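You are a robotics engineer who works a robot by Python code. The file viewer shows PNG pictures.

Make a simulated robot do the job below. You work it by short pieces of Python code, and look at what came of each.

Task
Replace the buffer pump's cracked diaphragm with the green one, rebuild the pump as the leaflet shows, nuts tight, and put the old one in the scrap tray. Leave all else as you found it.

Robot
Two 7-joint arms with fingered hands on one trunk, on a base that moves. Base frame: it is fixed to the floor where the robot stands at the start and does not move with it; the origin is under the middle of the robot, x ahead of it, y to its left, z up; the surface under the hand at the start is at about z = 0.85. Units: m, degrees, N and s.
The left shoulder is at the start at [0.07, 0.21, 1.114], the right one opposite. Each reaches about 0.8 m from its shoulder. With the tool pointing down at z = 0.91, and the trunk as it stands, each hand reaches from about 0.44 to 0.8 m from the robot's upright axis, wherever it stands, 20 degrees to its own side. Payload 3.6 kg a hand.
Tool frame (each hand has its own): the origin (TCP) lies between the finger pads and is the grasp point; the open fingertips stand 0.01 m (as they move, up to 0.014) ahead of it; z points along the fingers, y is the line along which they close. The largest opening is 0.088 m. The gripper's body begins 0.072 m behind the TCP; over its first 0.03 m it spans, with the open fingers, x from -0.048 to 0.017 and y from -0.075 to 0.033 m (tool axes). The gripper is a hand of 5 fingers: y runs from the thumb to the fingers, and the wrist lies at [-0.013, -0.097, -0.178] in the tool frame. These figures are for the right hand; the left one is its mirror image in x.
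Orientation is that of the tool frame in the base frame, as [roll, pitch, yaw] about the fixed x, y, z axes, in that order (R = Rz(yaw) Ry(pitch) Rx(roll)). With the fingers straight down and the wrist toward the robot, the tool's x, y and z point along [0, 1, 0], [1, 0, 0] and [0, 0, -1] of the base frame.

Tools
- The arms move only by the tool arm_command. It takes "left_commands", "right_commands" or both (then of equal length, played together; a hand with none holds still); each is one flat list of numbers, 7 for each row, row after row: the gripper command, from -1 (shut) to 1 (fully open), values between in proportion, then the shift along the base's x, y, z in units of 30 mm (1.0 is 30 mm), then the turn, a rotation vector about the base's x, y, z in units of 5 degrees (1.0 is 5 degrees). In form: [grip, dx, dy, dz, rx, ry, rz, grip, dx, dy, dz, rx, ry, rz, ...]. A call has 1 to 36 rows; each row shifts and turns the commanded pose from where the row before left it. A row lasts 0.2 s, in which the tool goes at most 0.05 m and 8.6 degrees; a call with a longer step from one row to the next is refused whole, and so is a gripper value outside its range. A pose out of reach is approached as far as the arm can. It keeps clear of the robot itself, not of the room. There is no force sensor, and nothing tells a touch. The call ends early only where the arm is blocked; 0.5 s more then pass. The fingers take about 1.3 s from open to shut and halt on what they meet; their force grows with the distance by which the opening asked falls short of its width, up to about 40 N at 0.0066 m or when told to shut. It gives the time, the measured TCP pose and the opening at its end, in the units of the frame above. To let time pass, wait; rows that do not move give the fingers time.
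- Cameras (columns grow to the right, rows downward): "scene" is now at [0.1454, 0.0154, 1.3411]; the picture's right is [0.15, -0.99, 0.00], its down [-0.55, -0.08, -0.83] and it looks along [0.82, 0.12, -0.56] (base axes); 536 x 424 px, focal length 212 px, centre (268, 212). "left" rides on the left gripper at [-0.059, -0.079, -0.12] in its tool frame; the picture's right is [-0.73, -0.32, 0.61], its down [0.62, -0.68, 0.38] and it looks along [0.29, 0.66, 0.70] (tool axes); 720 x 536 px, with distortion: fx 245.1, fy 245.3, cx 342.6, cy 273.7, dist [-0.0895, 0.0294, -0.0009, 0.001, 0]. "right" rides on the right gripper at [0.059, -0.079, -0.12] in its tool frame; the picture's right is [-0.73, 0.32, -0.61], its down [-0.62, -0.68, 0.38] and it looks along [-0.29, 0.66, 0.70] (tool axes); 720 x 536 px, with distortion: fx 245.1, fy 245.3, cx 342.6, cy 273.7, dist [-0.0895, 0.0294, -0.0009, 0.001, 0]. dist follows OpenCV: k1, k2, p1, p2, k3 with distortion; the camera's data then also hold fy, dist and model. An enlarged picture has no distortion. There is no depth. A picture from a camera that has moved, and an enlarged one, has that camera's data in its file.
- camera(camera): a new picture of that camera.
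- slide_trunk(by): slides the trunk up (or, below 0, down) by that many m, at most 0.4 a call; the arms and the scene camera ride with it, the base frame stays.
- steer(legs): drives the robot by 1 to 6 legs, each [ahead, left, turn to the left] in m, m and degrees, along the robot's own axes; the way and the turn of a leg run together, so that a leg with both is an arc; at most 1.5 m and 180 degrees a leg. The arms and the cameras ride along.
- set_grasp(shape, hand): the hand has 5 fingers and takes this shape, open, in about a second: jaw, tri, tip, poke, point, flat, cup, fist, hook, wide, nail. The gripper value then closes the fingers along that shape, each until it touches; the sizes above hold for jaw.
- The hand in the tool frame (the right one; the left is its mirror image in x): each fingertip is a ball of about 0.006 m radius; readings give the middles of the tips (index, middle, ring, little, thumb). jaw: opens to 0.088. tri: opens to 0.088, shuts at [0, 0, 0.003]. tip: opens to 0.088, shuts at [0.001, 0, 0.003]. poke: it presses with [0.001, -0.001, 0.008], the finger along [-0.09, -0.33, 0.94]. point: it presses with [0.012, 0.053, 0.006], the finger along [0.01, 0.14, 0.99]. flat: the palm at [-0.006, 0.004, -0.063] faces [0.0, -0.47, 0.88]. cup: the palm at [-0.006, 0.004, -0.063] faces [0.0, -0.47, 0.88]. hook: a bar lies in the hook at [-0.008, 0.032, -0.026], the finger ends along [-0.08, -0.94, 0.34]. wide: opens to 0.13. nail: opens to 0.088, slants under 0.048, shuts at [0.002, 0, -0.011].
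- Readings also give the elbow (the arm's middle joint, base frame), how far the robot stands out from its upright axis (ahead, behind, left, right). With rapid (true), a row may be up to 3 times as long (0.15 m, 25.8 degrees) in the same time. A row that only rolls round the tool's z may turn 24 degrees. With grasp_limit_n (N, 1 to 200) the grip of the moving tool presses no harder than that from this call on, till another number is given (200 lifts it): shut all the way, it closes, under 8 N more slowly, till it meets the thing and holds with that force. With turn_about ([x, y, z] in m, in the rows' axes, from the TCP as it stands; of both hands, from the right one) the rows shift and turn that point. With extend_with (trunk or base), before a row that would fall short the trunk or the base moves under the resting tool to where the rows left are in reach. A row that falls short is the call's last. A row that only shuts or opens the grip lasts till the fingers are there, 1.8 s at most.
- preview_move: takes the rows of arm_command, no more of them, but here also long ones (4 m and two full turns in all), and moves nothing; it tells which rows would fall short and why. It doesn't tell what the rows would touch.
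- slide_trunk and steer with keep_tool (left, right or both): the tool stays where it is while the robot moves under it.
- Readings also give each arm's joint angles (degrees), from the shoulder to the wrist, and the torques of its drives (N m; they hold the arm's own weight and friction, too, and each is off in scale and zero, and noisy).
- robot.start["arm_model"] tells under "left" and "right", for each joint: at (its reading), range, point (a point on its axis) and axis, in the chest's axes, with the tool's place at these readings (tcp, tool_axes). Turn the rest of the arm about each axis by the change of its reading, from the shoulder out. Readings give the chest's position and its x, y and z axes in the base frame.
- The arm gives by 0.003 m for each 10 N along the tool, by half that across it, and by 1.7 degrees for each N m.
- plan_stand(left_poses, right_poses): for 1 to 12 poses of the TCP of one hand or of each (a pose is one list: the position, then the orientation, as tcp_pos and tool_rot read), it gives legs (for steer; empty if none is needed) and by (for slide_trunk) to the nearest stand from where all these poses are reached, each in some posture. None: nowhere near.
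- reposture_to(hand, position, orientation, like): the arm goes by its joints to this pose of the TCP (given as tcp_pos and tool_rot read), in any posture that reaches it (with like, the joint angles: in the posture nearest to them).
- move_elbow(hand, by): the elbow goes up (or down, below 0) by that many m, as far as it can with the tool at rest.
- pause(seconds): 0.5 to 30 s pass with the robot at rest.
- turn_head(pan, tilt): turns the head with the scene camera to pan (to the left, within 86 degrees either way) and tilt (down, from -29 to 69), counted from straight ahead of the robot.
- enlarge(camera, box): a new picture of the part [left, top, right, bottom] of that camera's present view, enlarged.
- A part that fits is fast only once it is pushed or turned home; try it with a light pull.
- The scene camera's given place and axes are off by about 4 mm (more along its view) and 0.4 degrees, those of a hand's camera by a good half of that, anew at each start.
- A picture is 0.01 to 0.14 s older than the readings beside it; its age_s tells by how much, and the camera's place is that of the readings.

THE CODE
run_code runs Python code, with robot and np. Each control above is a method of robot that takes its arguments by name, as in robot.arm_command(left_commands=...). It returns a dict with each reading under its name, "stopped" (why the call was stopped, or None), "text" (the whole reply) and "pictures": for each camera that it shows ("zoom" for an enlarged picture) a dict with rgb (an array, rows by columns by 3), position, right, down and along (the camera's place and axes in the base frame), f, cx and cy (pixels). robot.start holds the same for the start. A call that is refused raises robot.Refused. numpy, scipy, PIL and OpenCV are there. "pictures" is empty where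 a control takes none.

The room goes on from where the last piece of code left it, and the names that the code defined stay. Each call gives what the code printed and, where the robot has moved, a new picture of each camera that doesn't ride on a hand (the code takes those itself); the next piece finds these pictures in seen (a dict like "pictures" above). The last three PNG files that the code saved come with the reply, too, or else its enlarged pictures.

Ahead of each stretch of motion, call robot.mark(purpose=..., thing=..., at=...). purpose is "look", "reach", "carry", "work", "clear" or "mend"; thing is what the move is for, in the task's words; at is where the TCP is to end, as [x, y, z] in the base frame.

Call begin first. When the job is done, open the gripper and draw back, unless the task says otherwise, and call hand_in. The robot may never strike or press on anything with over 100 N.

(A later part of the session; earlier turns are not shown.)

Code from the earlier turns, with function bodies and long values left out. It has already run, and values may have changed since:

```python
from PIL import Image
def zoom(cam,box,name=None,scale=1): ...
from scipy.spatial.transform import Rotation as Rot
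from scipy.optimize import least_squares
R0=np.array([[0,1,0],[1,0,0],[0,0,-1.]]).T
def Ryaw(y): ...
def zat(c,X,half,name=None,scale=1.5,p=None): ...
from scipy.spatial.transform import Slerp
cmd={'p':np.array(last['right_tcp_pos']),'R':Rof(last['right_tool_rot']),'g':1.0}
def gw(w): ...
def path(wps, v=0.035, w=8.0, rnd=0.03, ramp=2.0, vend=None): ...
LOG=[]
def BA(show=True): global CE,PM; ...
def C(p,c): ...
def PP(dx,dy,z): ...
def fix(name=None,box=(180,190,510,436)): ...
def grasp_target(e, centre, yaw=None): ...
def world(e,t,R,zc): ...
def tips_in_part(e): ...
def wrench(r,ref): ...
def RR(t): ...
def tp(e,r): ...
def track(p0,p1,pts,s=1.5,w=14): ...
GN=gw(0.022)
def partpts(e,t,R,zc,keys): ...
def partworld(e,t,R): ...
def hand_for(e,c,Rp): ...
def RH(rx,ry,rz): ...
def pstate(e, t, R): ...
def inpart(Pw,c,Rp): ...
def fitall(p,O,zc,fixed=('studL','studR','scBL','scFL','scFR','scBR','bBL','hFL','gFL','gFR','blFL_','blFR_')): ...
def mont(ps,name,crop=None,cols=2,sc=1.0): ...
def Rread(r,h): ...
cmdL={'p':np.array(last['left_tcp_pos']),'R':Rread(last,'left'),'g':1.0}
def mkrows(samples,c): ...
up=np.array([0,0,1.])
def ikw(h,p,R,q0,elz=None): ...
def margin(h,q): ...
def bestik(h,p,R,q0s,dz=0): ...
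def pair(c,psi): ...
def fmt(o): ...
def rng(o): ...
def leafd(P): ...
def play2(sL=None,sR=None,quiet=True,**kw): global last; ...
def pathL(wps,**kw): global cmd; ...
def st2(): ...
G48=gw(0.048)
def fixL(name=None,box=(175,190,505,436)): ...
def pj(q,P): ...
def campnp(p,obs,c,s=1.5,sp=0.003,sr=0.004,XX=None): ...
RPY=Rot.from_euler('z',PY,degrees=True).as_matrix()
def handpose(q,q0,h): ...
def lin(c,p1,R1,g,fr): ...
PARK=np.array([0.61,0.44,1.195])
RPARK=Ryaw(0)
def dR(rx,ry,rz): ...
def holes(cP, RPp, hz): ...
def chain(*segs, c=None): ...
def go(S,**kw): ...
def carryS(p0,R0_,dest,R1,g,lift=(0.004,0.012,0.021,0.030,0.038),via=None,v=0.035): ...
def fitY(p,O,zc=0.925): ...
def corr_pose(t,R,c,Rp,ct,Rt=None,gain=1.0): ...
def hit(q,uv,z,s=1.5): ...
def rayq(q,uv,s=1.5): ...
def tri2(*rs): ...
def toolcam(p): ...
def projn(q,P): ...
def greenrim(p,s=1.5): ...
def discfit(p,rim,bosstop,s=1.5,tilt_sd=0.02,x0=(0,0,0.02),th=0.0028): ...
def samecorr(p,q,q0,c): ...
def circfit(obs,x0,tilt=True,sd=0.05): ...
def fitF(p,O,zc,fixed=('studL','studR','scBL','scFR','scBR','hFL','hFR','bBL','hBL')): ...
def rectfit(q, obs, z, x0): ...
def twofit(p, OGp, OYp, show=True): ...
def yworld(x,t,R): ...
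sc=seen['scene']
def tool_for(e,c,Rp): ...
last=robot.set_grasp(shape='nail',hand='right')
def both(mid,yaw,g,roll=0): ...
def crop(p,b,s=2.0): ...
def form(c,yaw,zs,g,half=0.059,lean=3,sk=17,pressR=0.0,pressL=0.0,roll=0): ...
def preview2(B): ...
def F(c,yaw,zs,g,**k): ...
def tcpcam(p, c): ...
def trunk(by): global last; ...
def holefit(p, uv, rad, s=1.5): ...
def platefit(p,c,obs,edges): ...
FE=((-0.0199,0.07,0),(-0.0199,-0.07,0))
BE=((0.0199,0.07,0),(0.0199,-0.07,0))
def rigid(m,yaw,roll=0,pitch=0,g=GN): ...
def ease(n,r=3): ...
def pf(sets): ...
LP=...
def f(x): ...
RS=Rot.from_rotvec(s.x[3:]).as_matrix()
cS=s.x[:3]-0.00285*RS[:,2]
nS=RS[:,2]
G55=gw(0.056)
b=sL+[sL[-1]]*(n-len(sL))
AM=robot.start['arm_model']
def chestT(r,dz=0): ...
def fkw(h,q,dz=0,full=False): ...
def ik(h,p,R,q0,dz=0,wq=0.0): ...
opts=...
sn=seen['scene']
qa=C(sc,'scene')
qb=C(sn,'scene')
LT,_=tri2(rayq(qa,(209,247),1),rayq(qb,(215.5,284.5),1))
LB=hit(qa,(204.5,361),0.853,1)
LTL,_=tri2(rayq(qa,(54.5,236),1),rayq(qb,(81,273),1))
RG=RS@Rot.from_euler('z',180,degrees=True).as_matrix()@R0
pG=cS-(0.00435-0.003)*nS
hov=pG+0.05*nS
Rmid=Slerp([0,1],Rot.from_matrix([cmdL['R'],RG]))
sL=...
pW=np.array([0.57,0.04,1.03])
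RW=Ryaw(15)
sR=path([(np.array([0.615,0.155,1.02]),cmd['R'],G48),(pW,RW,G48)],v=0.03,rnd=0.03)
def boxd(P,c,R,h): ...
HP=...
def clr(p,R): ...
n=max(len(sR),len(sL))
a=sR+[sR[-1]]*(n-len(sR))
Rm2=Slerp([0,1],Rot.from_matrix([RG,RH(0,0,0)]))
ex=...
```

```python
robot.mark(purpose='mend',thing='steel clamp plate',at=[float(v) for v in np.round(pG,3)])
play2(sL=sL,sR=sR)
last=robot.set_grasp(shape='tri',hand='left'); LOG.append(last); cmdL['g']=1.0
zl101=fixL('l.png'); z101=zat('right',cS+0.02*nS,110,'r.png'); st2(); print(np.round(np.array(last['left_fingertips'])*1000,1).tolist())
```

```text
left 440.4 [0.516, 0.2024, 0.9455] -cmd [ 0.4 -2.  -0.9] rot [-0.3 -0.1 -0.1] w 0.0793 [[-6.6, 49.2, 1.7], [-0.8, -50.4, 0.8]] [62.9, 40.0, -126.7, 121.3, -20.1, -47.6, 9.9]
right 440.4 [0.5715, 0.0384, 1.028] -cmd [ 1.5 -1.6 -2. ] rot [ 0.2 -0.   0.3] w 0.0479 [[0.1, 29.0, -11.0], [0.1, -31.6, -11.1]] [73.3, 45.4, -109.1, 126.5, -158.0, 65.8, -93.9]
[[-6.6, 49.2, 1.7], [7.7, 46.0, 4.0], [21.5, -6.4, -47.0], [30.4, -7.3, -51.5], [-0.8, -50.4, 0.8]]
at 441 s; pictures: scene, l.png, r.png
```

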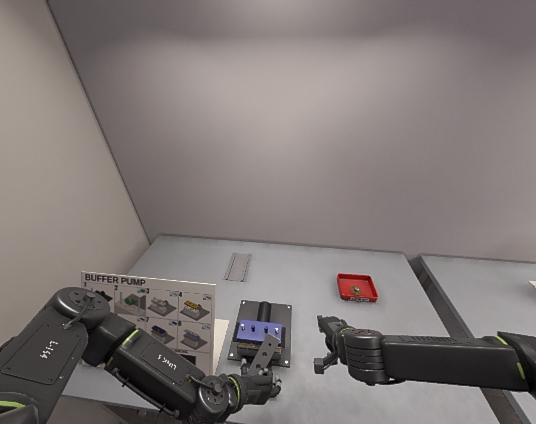

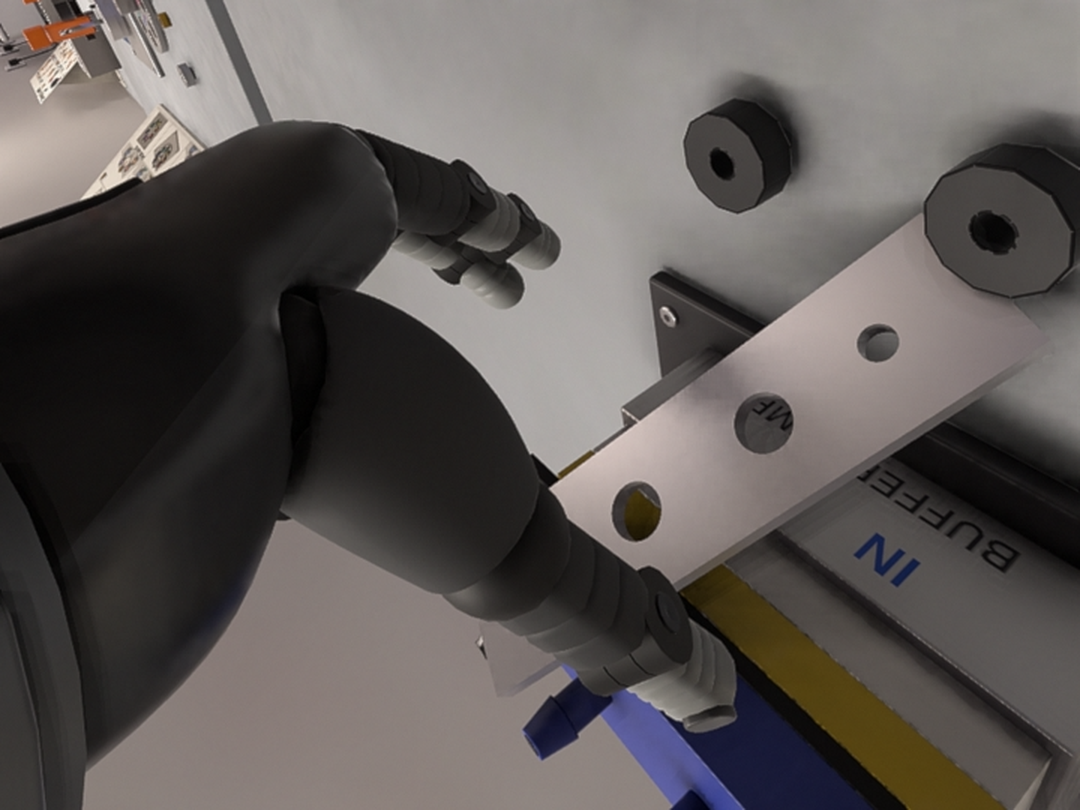

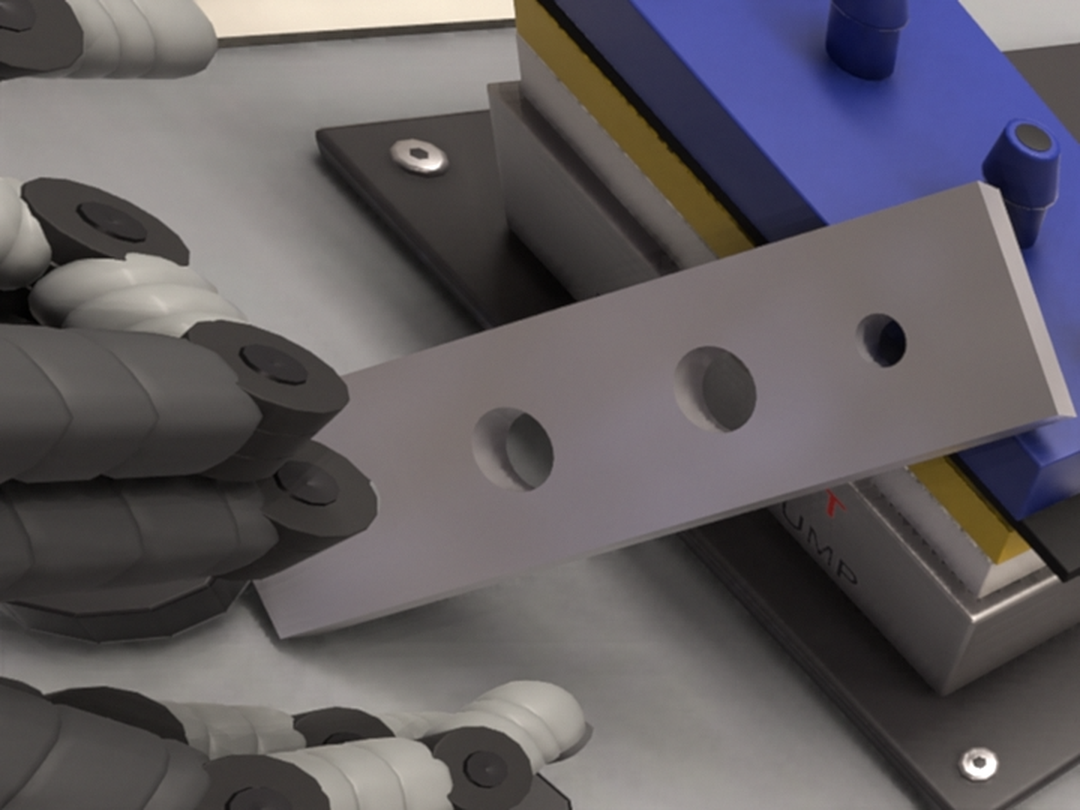

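```python
def plateL(p,U,edges=(),x0=None,r=None,show=True):
    r=r or last; q=C(p,'left'); t=np.array(r['left_tcp_pos']); R=Rread(r,'left')
    def f(x):
        Rp=Rot.from_rotvec(x[3:]).as_matrix(); o=[]
        for k,u in U.items(): o+=list(pj(q,x[:3]+Rp@np.array(LP[k]))*1.5-np.array(u))
        for (A,B_),u in edges:
            a=pj(q,x[:3]+Rp@np.array(A))*1.5;b=pj(q,x[:3]+Rp@np.array(B_))*1.5;d=(b-a)/np.linalg.norm(b-a);w=np.array(u)-a
            o.append(d[0]*w[1]-d[1]*w[0])
        return o
    s=least_squares(f,x0,x_scale=[1e-3]*3+[1e-2]*3); Rp=Rot.from_rotvec(s.x[3:]).as_matrix(); c=s.x[:3]-0.00285*Rp[:,2]
    if show:
        print('rms',round(float(np.sqrt(np.mean(s.fun**2))),2),'centre',c,'tips in plate frame',inpart(t+np.array(r['left_fingertips'])[[0,1,4]]@R.T,c,Rp).tolist())
    return c,Rp
x0=np.r_[cS+0.00285*nS,Rot.from_matrix(RS).as_rotvec()]
c1,R1=plateL(zl101,{'h1':(878,343),'h2':(763,423),'h3':(637,511),'C':(497,696),'A':(1044,332)},edges=[(FE,(920,214)),(FE,(553,487)),(BE,(676,585))],x0=x0)
print(np.round((c1-cS)*1000,1),np.degrees(Rot.from_matrix(RS.T@R1).as_rotvec()))
ql,_=campnp(zl101,{'scFR':(668,316),'hFL':(1058,757),'barbR':(535,746)},'left',sp=0.002,sr=0.003)
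for k in('h1','h2','h3','C','A'): print(k,np.round(pj(ql,cS+RS@(np.array(LP[k])+[0,0,0.00285]))*1.5,1))
```

```text
rms 1.95 centre [0.5559 0.2023 0.9139] tips in plate frame [[-45.4, 5.4, 51.2], [-42.4, -8.9, 48.7], [54.1, -1.2, 47.8]]
[ 1.2 -3.2 -3.6] [-0.5012 -2.2529  0.6693]
left corr mm [-4.2  3.7  1.1] deg [-0.24 -0.28  0.31] res {'scFR': [-1.8, 3.9], 'hFL': [2.5, -0.9], 'barbR': [-2.0, -1.8]}
h1 [870.  351.6]
h2 [756.7 429.8]
h3 [632.2 515.6]
C [495.2 698.5]
A [1038.3  351.2]
at 441 s; pictures: none, as the robot has not moved
```

```python
t=np.array(last['left_tcp_pos']); R=Rread(last,'left'); tips=t+np.array(last['left_fingertips'])@R.T
print('left cam',[np.round(pj(C(zl101,'left'),P)*1.5) .tolist() for P in tips[[0,1,4]]],'CE',CE['left']*1000)
qr,_=campnp(z101,{'scFL':(419,156),'scFR':(978,763),'barbR':(1031,137),'hFL':(488,85),'hFR':(971,620)},'right',sp=0.002,sr=0.003)
print('right cam',[np.round(pj(qr,P)*1.5).tolist() for P in tips[[0,1,4]]])
for k in('h2','h3','h4','C','D','B'): print(k,np.round(pj(qr,cS+RS@(np.array(LP[k])+[0,0,0.00285]))*1.5,1))
from PIL import ImageDraw
def over(p,q,Ps,name,rad=None):
    im=Image.fromarray(np.asarray(p['rgb']).astype('uint8')).resize((1080,810),Image.LANCZOS); d=ImageDraw.Draw(im)
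    for P,r_ in zip(Ps,rad or [0.006]*len(Ps)):
        u=pj(q,P)*1.5; rr=r_/((P-np.array(q['position']))@np.array(q['along']))*q['f']*1.5
        d.ellipse([u[0]-rr,u[1]-rr,u[0]+rr,u[1]+rr],outline=(0,255,0))
    im.save(name)
over(zl101,C(zl101,'left'),tips[[0,1,4]],'a.png',[.006,.006,.007]); over(z101,qr,tips[[0,1,4]],'b.png',[.006,.006,.007])
```

```text
left cam [[538.0, 251.0], [506.0, 300.0], [704.0, 689.0]] CE [ 0.5972 -1.4881  2.1197  1.7917 -2.3185  0.8483]
right corr mm [0.  0.9 0.6] deg [-0.02  0.07  0.01] res {'scFL': [0.7, 0.2], 'scFR': [-0.6, -1.0], 'barbR': [1.1, -0.7], 'hFL': [-1.0, 0.7], 'hFR': [-0.3, 0.8]}
right cam [[440.0, 758.0], [533.0, 710.0], [136.0, 31.0]]
h2 [511.7 447.2]
h3 [711.9 386.7]
h4 [878.3 336.3]
C [973.2 175.6]
D [1055.6  410.2]
B [281.5 637. ]
at 441 s; pictures: a.png, b.png
```

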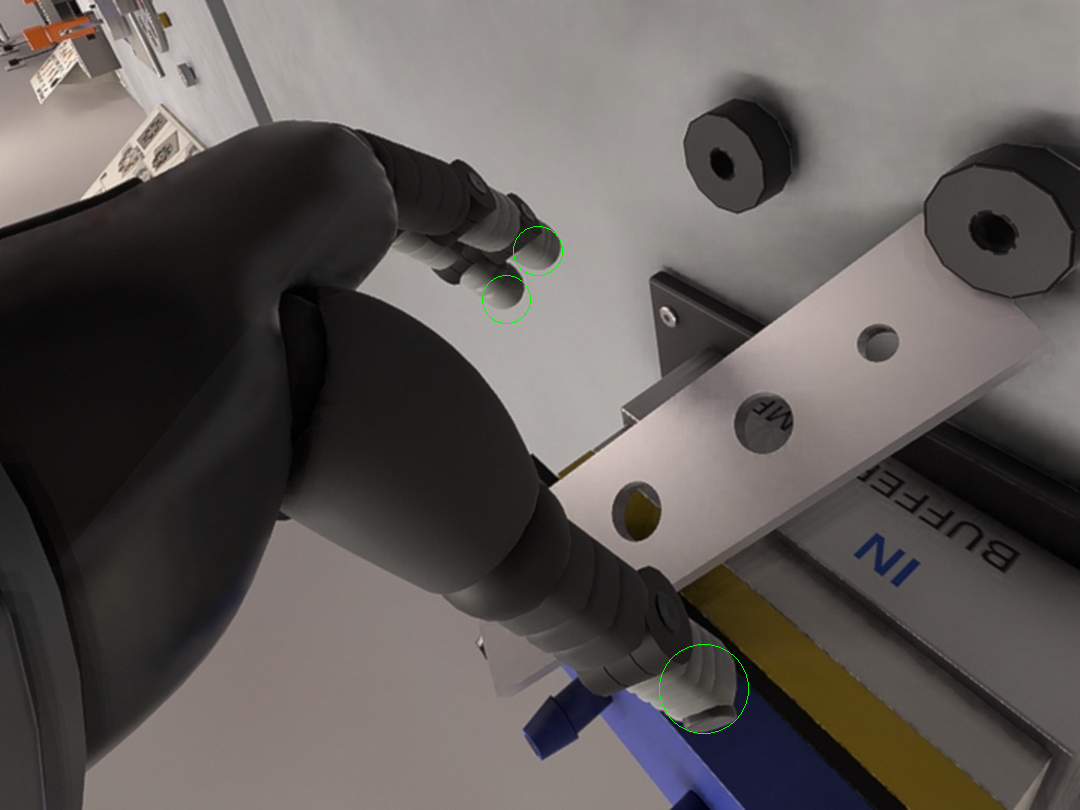

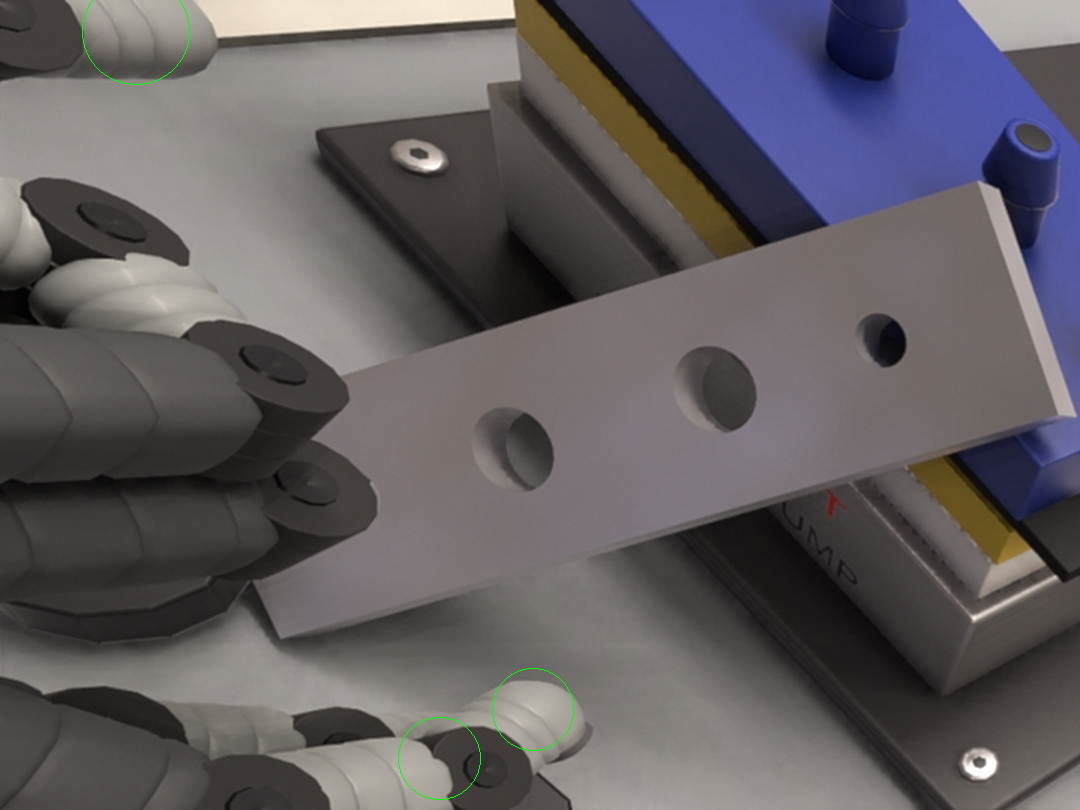

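```python
print('middle',inpart(tri2(rayq(ql,(498,285)),rayq(qr,(547,720)))[0],cS,RS),'thumb',inpart(tri2(rayq(ql,(700,683)),rayq(qr,(165,30)))[0],cS,RS))
pG=cmdL['p']+RS@np.array([-0.0045,0.0012,-0.0515]); G58=gw(0.058)
RG2=RS@Rot.from_rotvec(np.radians([0,-1,0])).as_matrix()@RS.T@RG
p0=cmdL['p'].copy()
S=[(pG+(p0-pG)*f,RG2,G58) for f in(0.93,0.78,0.6,0.42,0.25,0.11,0.03,0)]
play2(sL=S)
zl102=fixL('l.png'); z102=zat('right',cS,90,'r.png'); st2(); print(np.round(np.array(last['left_fingertips'])*1000,1).tolist())
```

```text
middle [[-51.2  -9.2  45. ]] thumb [[49.4 -0.5 44.3]]
left 443.1 [0.556, 0.1997, 0.9114] -cmd [ 0.6 -2.2 -2.1] rot [-0.2 -0.1 -0.2] w 0.0577 [[-6.9, 35.0, 2.3], [0.2, -36.3, 2.1]] [61.0, 36.3, -124.0, 109.5, -19.9, -40.8, 12.0]
right 443.1 [0.5715, 0.0383, 1.0279] -cmd [ 1.5 -1.7 -2.1] rot [ 0.2 -0.   0.3] w 0.0479 [[0.1, 29.0, -11.0], [0.1, -31.6, -11.1]] [73.3, 45.4, -109.1, 126.5, -158.0, 65.8, -93.9]
[[-6.9, 35.0, 2.3], [6.5, 34.5, 2.7], [21.5, -6.4, -47.0], [30.4, -7.3, -51.5], [0.2, -36.3, 2.1]]
at 443 s; pictures: scene, l.png, r.png
```

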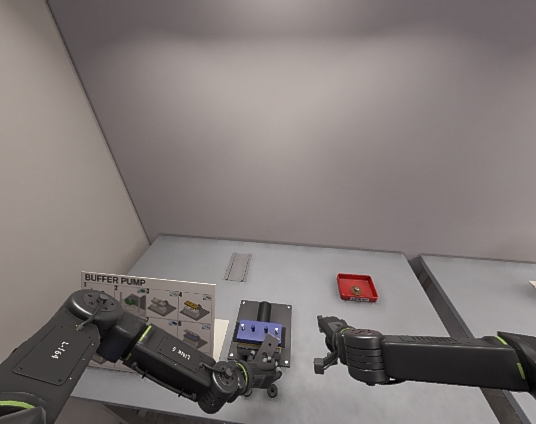

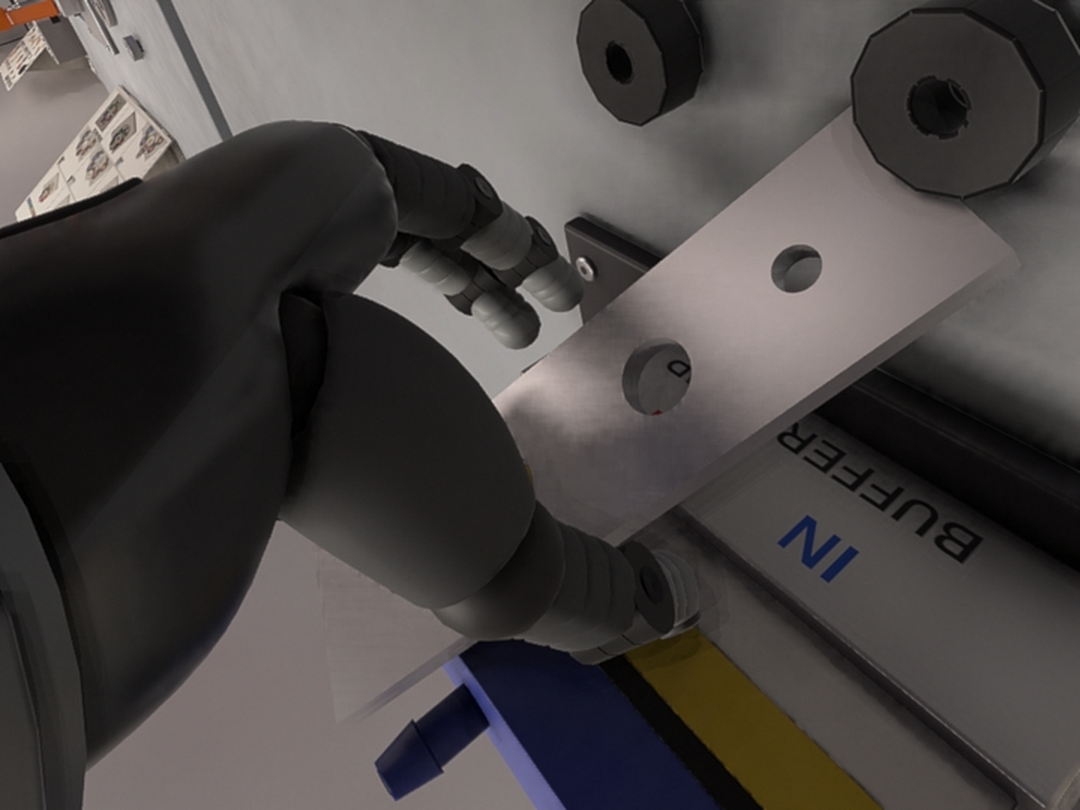

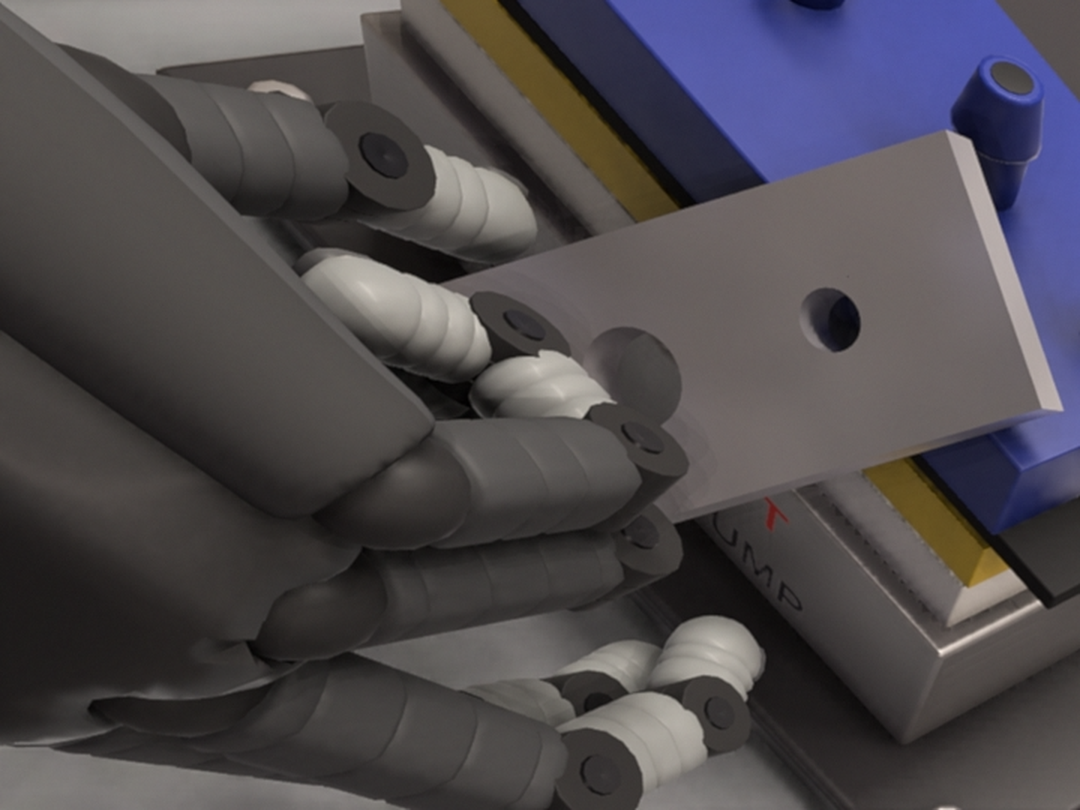

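```python
x0=np.r_[c1+0.00285*nS,Rot.from_matrix(RS).as_rotvec()]
EB=((0.0199,0.07,-0.0057),(0.0199,-0.07,-0.0057))
c2,R2=plateL(zl102,{'h1':(796,269),'h2':(657,376),'C':(336,722),'A':(1015,250),'D':(316,556)},edges=[(FE,(852,106)),(FE,(495,399)),(BE,(620,528)),(EB,(815,412))],x0=x0)
print(np.degrees(Rot.from_matrix(RS.T@R2).as_rotvec()))
ql,_=campnp(zl102,{'scFR':(585,268),'barbR':(386,780),'hFL':(1082,795)},'left',sp=0.003,sr=0.003)
qr,_=campnp(z102,{'barbR':(1012,77),'hFL':(362,15),'hFR':(939,653)},'right',sp=0.002,sr=0.003)
print('middle',inpart(tri2(rayq(ql,(515,324)),rayq(qr,(716,661)))[0],cS,RS),'index',inpart(tri2(rayq(ql,(559,288)),rayq(qr,(632,680)))[0],cS,RS),'thumb',inpart(tri2(rayq(ql,(660,590)),rayq(qr,(487,212)))[0],cS,RS))
t=np.array(last['left_tcp_pos']); R=Rread(last,'left'); tips=t+np.array(last['left_fingertips'])@R.T
print('readings in world fit',inpart(tips[[0,1,4]],cS,RS).tolist())
over(zl102,C(zl102,'left'),tips[[0,1,4]],'a.png',[.006,.006,.007]); over(z102,qr,tips[[0,1,4]],'b.png',[.006,.006,.007])
```

```text
rms 2.42 centre [0.5562 0.2055 0.9147] tips in plate frame [[-41.6, 7.0, -3.7], [-41.0, -6.4, -3.9], [29.8, 0.1, -3.8]]
[ 0.4187 -1.1327 -0.1056]
left corr mm [ 5.5 -1.3  5.2] deg [ 0.33  0.63 -0.55] res {'scFR': [2.7, -7.5], 'barbR': [2.6, 3.7], 'hFL': [-3.1, 1.0]}
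right corr mm [-0.6  1.   0.8] deg [-0.09  0.03 -0.03] res {'barbR': [0.3, -0.6], 'hFL': [0.1, 0.4], 'hFR': [-0.5, 0.2]}
middle [[-40.4  -9.4  -6.4]] index [[-39.8   4.7  -6.1]] thumb [[30.3 -2.9 -4.1]]
readings in world fit [[-42.1, 8.4, -7.4], [-41.5, -5.0, -7.7], [29.2, 1.3, -6.1]]
at 443 s; pictures: a.png, b.png
```

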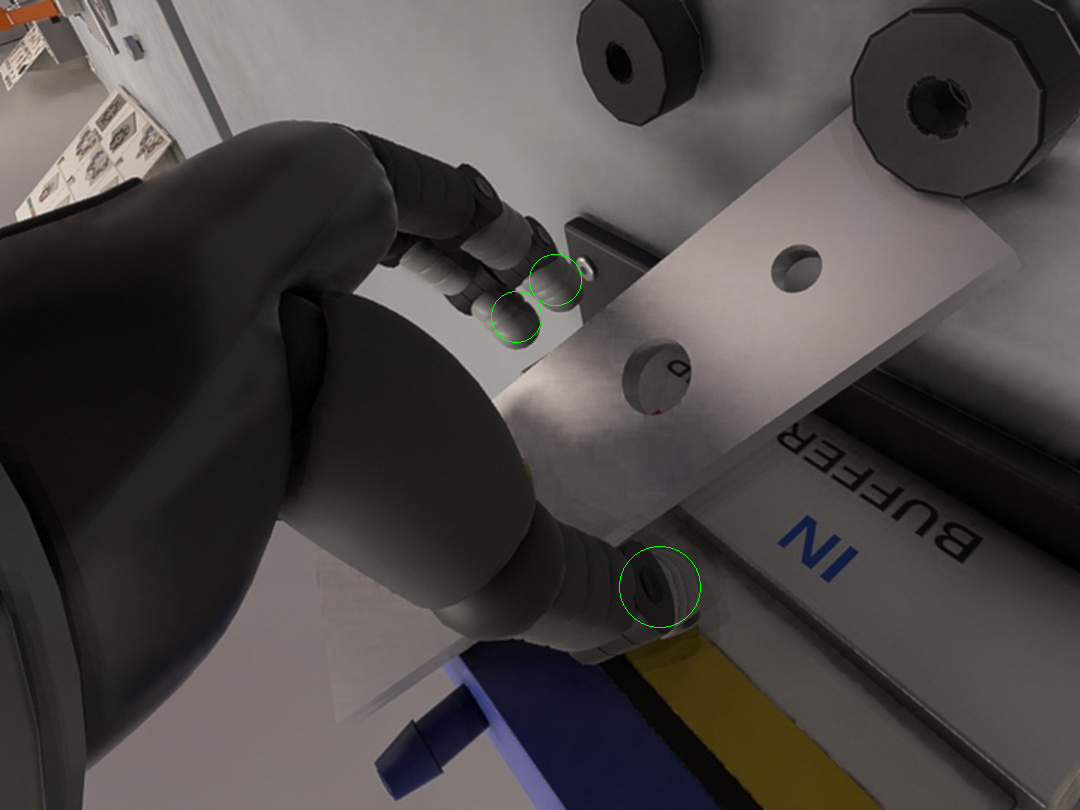

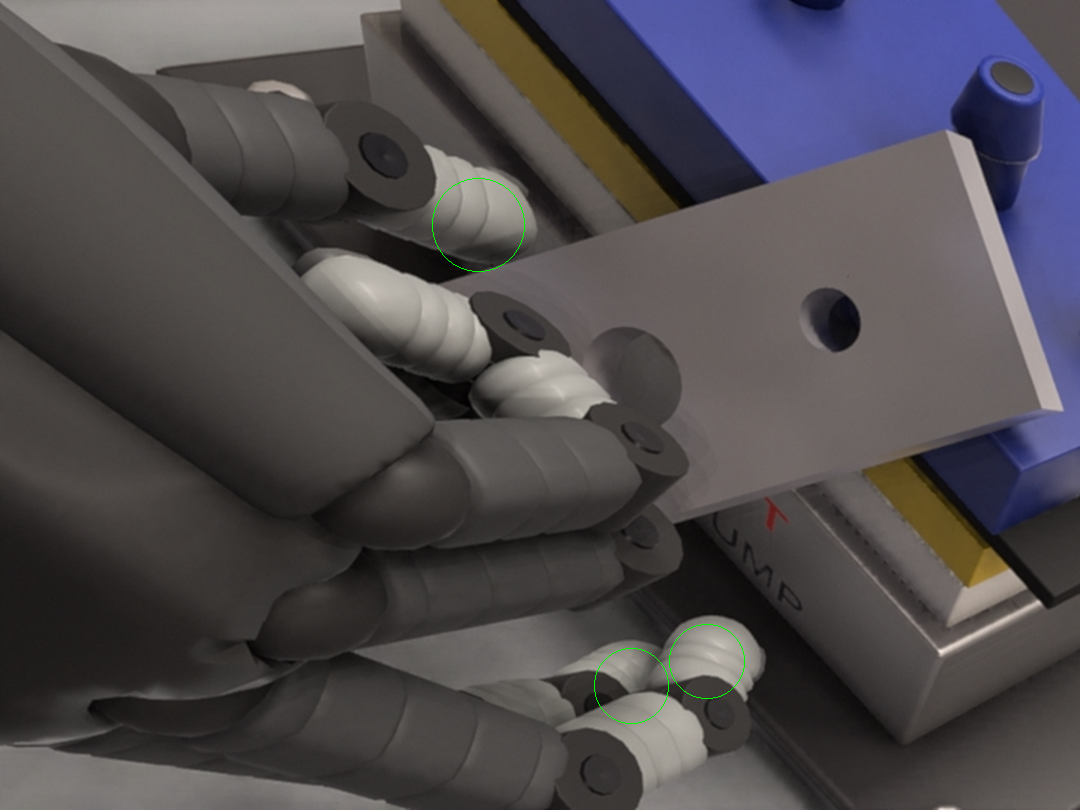

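```python
p0=cmdL['p'].copy(); pG=p0+RS@np.array([0.0055,0,0.0035]); G24=gw(0.024)
play2(sL=[(p0+(pG-p0)*0.5,RG2,gw(0.054)),(pG,RG2,gw(0.050)),(pG,RG2,gw(0.048))])
play2(sL=[(pG,RG2,G24)],grasp_limit_n=15)
zl103=fixL('l.png'); z103=zat('right',cS,90,'r.png'); st2(); print(np.round(np.array(last['left_fingertips'])*1000,1).tolist())
```

```text
left 445.5 [0.5546, 0.206, 0.9158] -cmd [ 0.9 -0.9 -1.6] rot [-0.2 -0.1 -0.2] w 0.0332 [[-6.4, 22.6, 3.5], [-0.5, -24.7, 2.4]] [61.3, 37.6, -124.2, 110.7, -20.2, -40.7, 11.7]
right 445.5 [0.5715, 0.0383, 1.028] -cmd [ 1.5 -1.7 -2. ] rot [ 0.2 -0.   0.3] w 0.0479 [[0.1, 29.0, -11.0], [0.1, -31.6, -11.1]] [73.3, 45.4, -109.1, 126.5, -158.0, 65.8, -93.9]
[[-6.4, 22.6, 3.5], [8.0, 23.0, 2.6], [20.2, -5.7, -51.3], [30.4, -6.2, -56.4], [-0.5, -24.7, 2.4]]
at 445 s; pictures: scene, l.png, r.png
```

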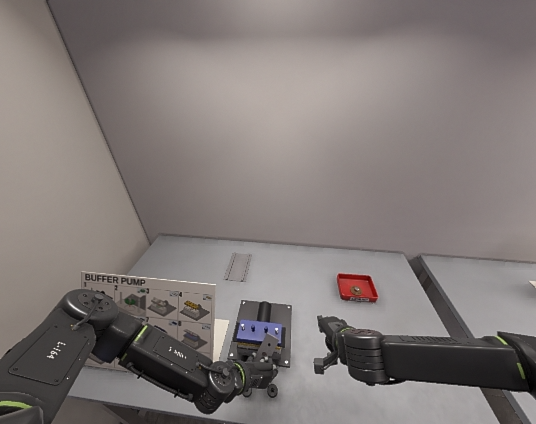

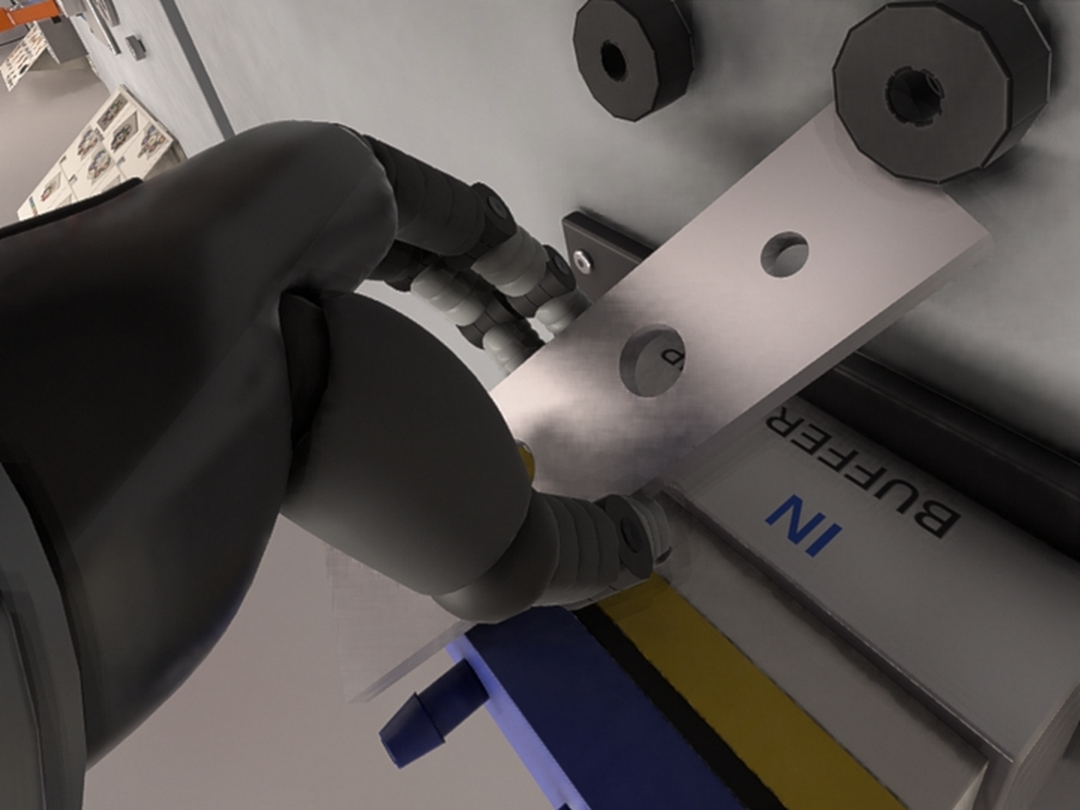

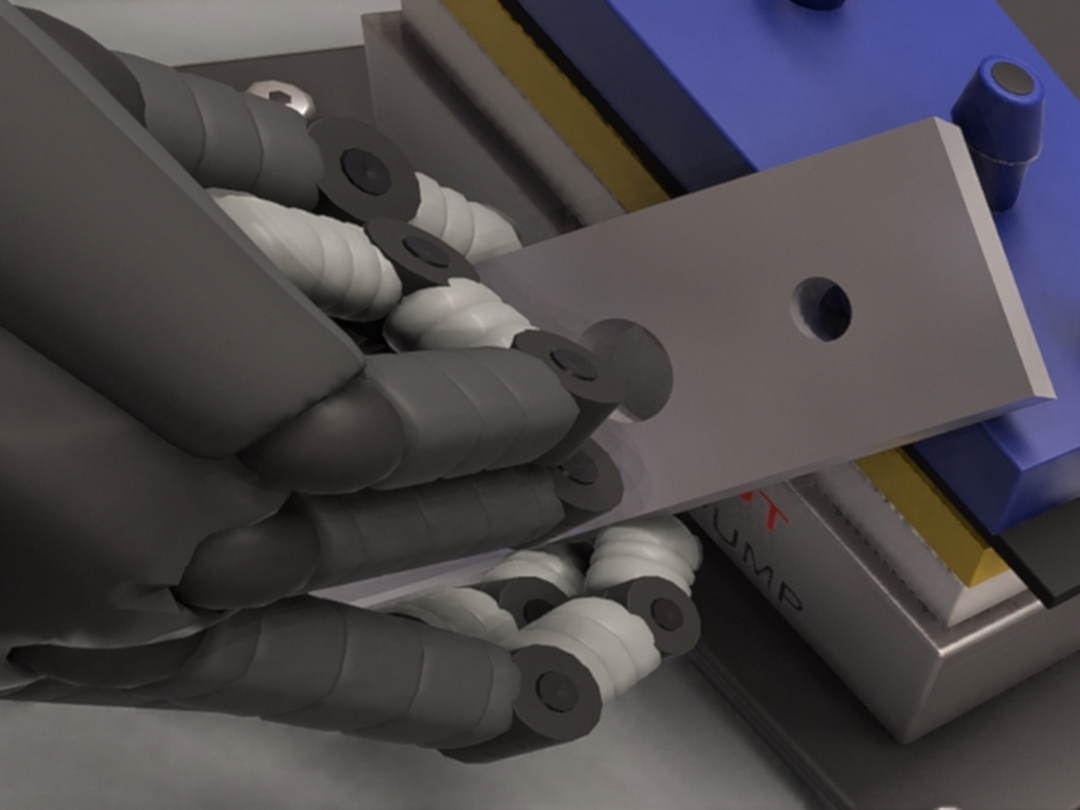

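```python
x0=np.r_[c2+0.00285*nS,Rot.from_matrix(RS).as_rotvec()]
U103={'h1':(784,254),'h2':(652,360),'C':(350,702),'A':(991,235),'D':(326,549)}
E103=[(FE,(833,102)),(FE,(490,392)),(BE,(650,480)),(EB,(800,392))]
c3,R3=plateL(zl103,U103,edges=E103,x0=x0); r103=last
print(np.degrees(Rot.from_matrix(RS.T@R3).as_rotvec()))
t=np.array(last['left_tcp_pos']); R=Rread(last,'left'); tips=t+np.array(last['left_fingertips'])@R.T
print('in tool',np.round((c3-t)@R*1000,1),np.round(R.T@R3,3))
qr,_=campnp(z103,{'barbR':(1012,77),'hFL':(362,15),'hFR':(939,653)},'right',sp=0.002,sr=0.003)
for k,u in{'h3':(627,369),'h4':(821,309),'C':(934,117),'D':(1034,397)}.items():
    print(k,np.round(pj(qr,c3+R3@(np.array(LP[k])+[0,0,0.00285]))*1.5-u,1),np.round(pj(qr,cS+RS@(np.array(LP[k])+[0,0,0.00285]))*1.5-u,1))
zoom('left',[330,250,420,320],'a.png',1.5); zat('scene',cS,30,'s.png')
```

```text
rms 3.57 centre [0.5547 0.2053 0.915 ] tips in plate frame [[-21.5, 6.4, -3.2], [-22.2, -8.0, -2.1], [25.7, -0.2, -1.7]]
[ 0.5499 -0.4778  0.9239]
in tool [-0.3  0.9  0.6] [[-0.015 -1.     0.013]
 [-1.     0.015 -0.006]
 [ 0.006 -0.014 -1.   ]]
right corr mm [-0.5  1.   0.8] deg [-0.09  0.03 -0.03] res {'barbR': [0.3, -0.6], 'hFL': [0.1, 0.4], 'hFR': [-0.5, 0.2]}
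h3 [ 5.1 14.8] [3.9 5.2]
h4 [ 7.6 12.4] [8.3 5.4]
C [ 3.7 13.4] [8.5 6.2]
D [5.9 8.3] [6.4 5.5]
at 445 s; pictures: a.png, s.png
```

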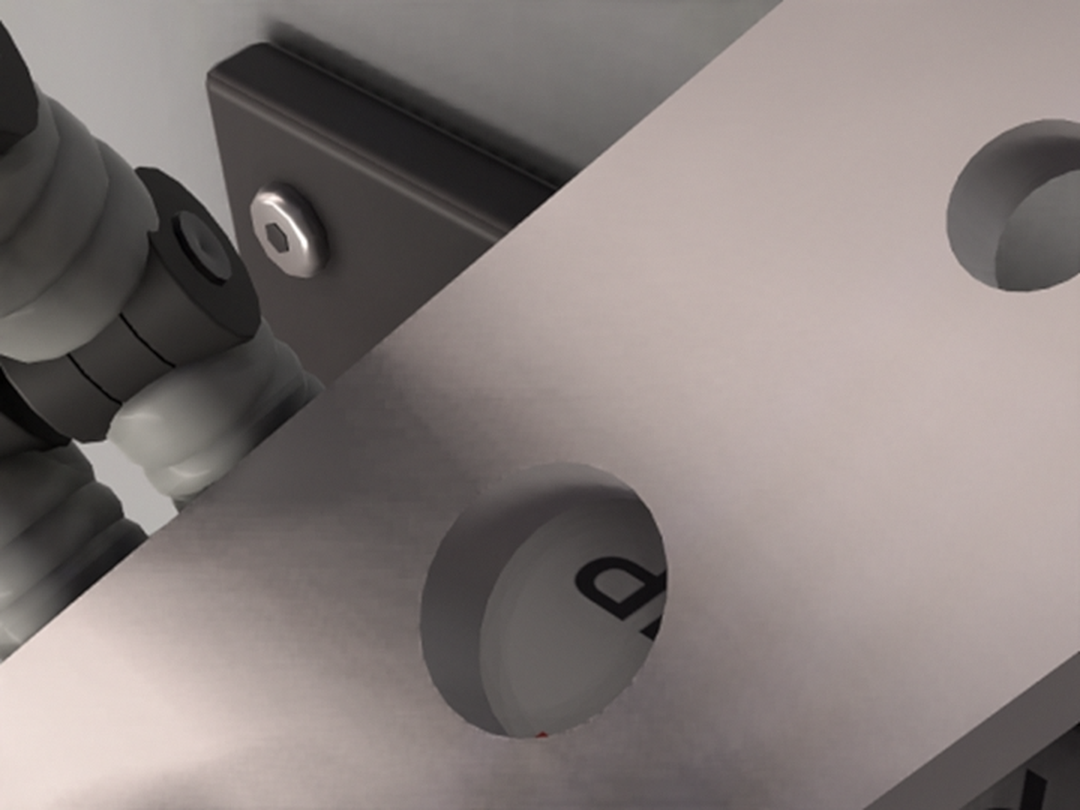

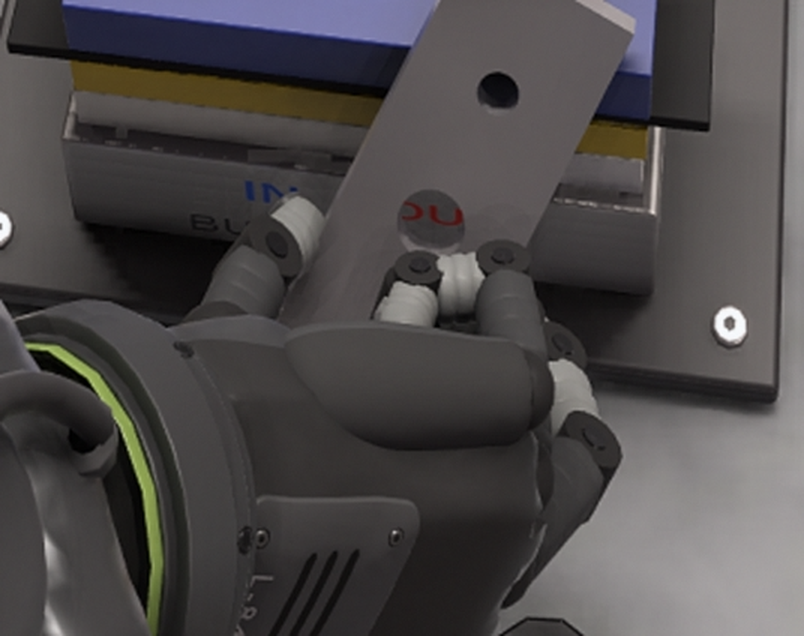

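```python
robot.mark(purpose='carry',thing='steel clamp plate',at=[0.556,0.204,0.938])
p0=cmdL['p'].copy()
play2(sL=[(p0+np.array(d),RG2,G24) for d in([0.0008,-0.0008,0.003],[0.002,-0.002,0.009],[0.002,-0.002,0.017],[0.002,-0.002,0.022])])
zl104=fixL('l.png'); z104=zat('right',cS+0.02*up,100,'r.png'); st2(); print(np.round(np.array(last['left_fingertips'])*1000,1).tolist())
print(holefit(zl103,(652,360),34),holefit(zl104,(652,360),34))
```

```text
left 446.7 [0.5551, 0.2042, 0.9386] -cmd [-0.6 -0.7 -0.8] rot [-0.2  0.  -0.1] w 0.0338 [[-6.8, 22.9, 2.8], [-0.5, -24.7, 2.4]] [64.4, 38.4, -124.5, 114.7, -16.5, -42.1, 9.6]
right 446.7 [0.5715, 0.0384, 1.0279] -cmd [ 1.5 -1.6 -2.1] rot [ 0.2 -0.   0.3] w 0.0479 [[0.1, 29.0, -11.0], [0.1, -31.6, -11.1]] [73.3, 45.4, -109.1, 126.6, -158.0, 65.8, -93.9]
[[-6.8, 22.9, 2.8], [8.0, 23.0, 2.6], [20.8, -3.8, -54.1], [30.1, -5.3, -59.3], [-0.5, -24.7, 2.4]]
(array([651.5, 361.8]), array([61.6, 74.1])) (array([651.6, 359.8]), array([61.7, 74.4]))
at 447 s; pictures: scene, l.png, r.png
```

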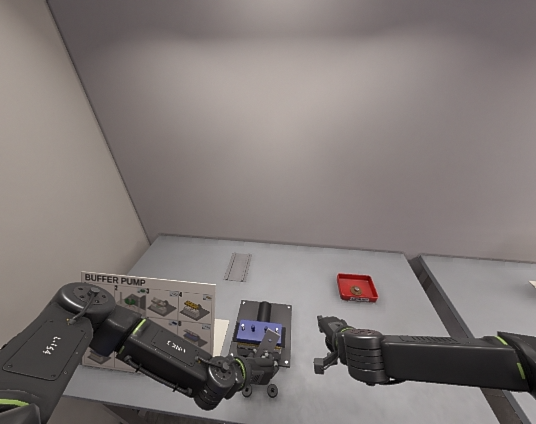

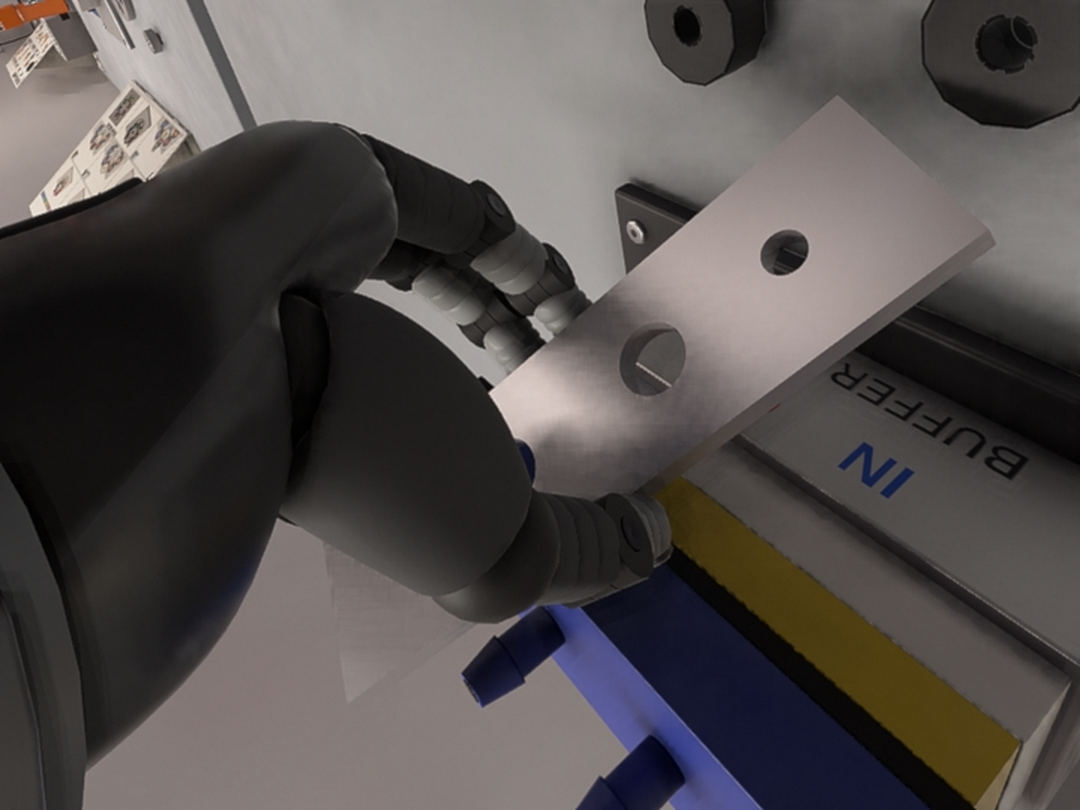

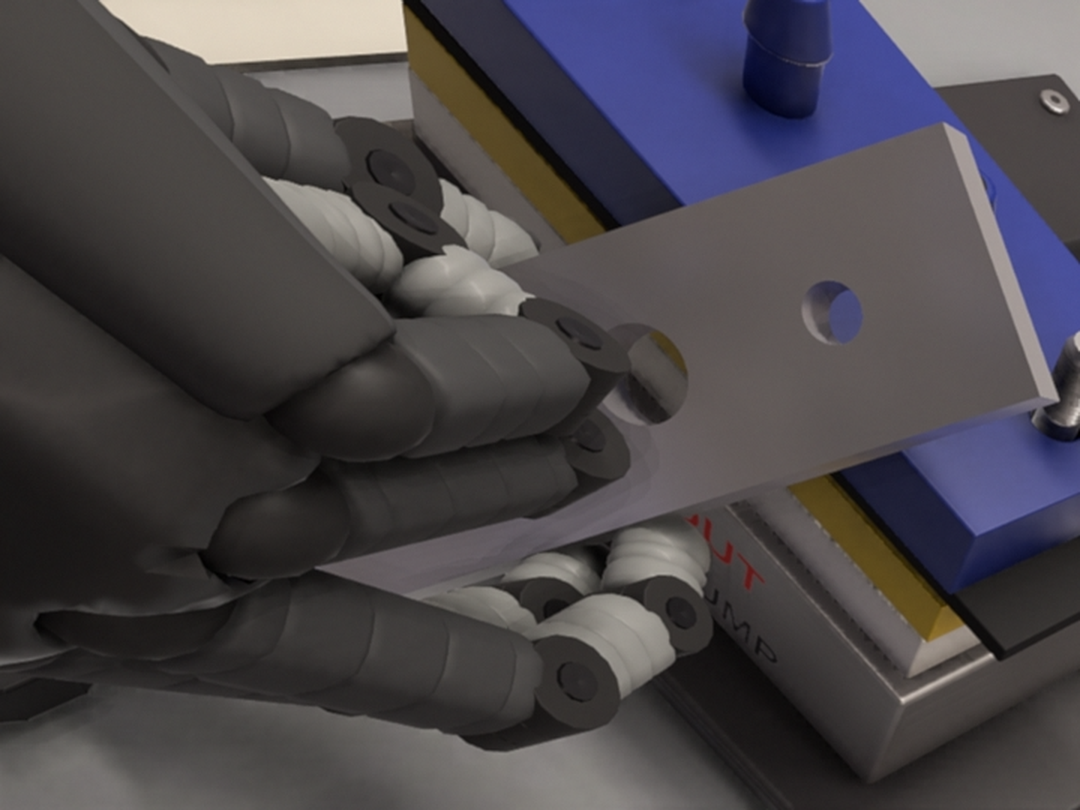

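```python
x0=np.r_[c3+0.022*up+0.00285*nS,Rot.from_matrix(RS).as_rotvec()]
U104={'h1':(784,252),'h2':(652,359),'C':(348,702),'A':(988,232),'B':(837,95)}
c4,R4=plateL(zl104,U104,edges=[(FE,(490,391)),(BE,(650,478))],x0=x0)
t=np.array(last['left_tcp_pos']); R=Rread(last,'left'); cT=(c4-t)@R; RT_=R.T@R4
print('in tool',np.round(cT*1000,1),np.round(RT_,3))
RPf=RPY@Rot.from_euler('z',180,degrees=True).as_matrix()   # the plate ends up end for end
RF=RPf@RT_.T; pF=PP(0,0,0.9797+0.007+0.00285)-RF@cT
print(pF,np.degrees(Rot.from_matrix(RF@R0.T).as_euler('xyz')))
Rm=Slerp([0,1],Rot.from_matrix([RG2,RF]))
S=pathL([(np.array([0.552,0.205,0.995]),Rm(0.25).as_matrix(),G24),(np.array([0.585,0.213,1.012]),Rm(0.7).as_matrix(),G24),(pF+0.016*up,RF,G24),(pF,RF,G24)],v=0.022,w=7.0,rnd=0.025,ramp=3)
PL=np.array([[x,y,z] for x in(-0.0199,0,0.0199) for y in np.linspace(-0.0775,0.0775,17) for z in(-0.00285,)])
HP2=np.array([[-0.007,0.023,0.003],[0.008,0.023,0.003],[0,-0.025,0.003],[0,0.035,-0.01],[0,-0.04,-0.01]])
for p_,R_,g in S:
    P=p_+(cT+PL@RT_.T)@R_.T; H=p_+HP2@R_.T
    print(np.round(p_,3),np.round([boxd(P,PP(0,0,0.904),RPY,np.array([0.0336,0.079,0.052])).min()*1000,boxd(P,PP(0,0,0.967),RPY,np.array([0.007,0.056,0.0127])).min()*1000,boxd(H,PP(0,0,0.967),RPY,np.array([0.007,0.056,0.0127])).min()*1000-7,boxd(H,PP(0,0,0.904),RPY,np.array([0.0336,0.079,0.052])).min()*1000-7,P[:,2].min()*1000,P[:,1].max()*1000]),clr(p_,R_)[3])
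print(robot.preview_move(left_commands=mkrows(S+[(pF-0.026*up,RF,G24)],cmdL))['text'][:300])
```

```text
rms 0.59 centre [0.5573 0.2022 0.9362] tips in plate frame [[-20.6, 7.2, 0.0], [-20.9, -7.6, 0.3], [26.9, 0.5, 1.1]]
in tool [0.3 2.2 3.2] [[-0.008 -1.     0.009]
 [-1.     0.008 -0.014]
 [ 0.014 -0.009 -1.   ]]
[0.6147 0.2205 0.9927] [0.5119 0.816  0.8528]
[0.556 0.205 0.941] [  7.  14.  40.  13. 874. 250.] 96.0
[0.555 0.205 0.948] [ 11.  16.  41.  15. 881. 247.] 95.0
[0.555 0.205 0.958] [ 16.  20.  44.  17. 892. 241.] 95.0
[0.554 0.205 0.97 ] [ 23.  26.  42.  19. 906. 234.] 95.0
[0.553 0.205 0.982] [ 31.  32.  41.  26. 921. 226.] 97.0
[0.553 0.205 0.992] [ 37.  37.  40.  32. 933. 230.] 100.0
[0.556 0.206 0.997] [ 38.  38.  37.  34. 941. 238.] 102.0
[0.56  0.207 0.999] [ 37.  36.  33.  33. 947. 247.] 102.0
[0.564 0.208 1.001] [ 36.  34.  30.  34. 952. 256.] 104.0
[0.568 0.209 1.003] [ 35.  32.  27.  35. 957. 263.] 105.0
[0.572 0.21  1.005] [ 34.  31.  26.  37. 962. 270.] 107.0
[0.576 0.211 1.007] [ 34.  29.  25.  40. 967. 277.] 110.0
[0.58  0.212 1.009] [ 33.  28.  23.  43. 973. 282.] 113.0
[0.584 0.213 1.011] [ 32.  27.  23.  45. 979. 287.] 116.0
[0.589 0.214 1.011] [ 32.  24.  22.  45. 984. 291.] 118.0
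[0.594 0.215 1.011] [ 35.  21.  21.  45. 988. 294.] 117.0
[0.6   0.217 1.01 ] [ 37.  19.  21.  44. 992. 297.] 109.0
[0.605 0.218 1.01 ] [ 41.  21.  20.  43. 996. 298.] 102.0
[0.611 0.22  1.009] [  44.   22.   21.   43. 1000.  298.] 95.0
[0.614 0.22  1.006] [  44.   20.   19.   39. 1000.  299.] 91.0
[0.615 0.221 0.996] [ 34.  10.  12.  30. 990. 299.] 92.0
[0.615 0.221 0.993] [ 31.   7.  10.  26. 987. 299.] 93.0
every row is in reach
left fingertips at the last pose, as now bent (base frame): [[0.638, 0.213, 0.962], [0.638, 0.228, 0.962], [0.611, 0.24, 1.02], [0.61, 0.249, 1.025], [0.591, 0.219, 0.964]]
at 447 s; pictures: scene
```

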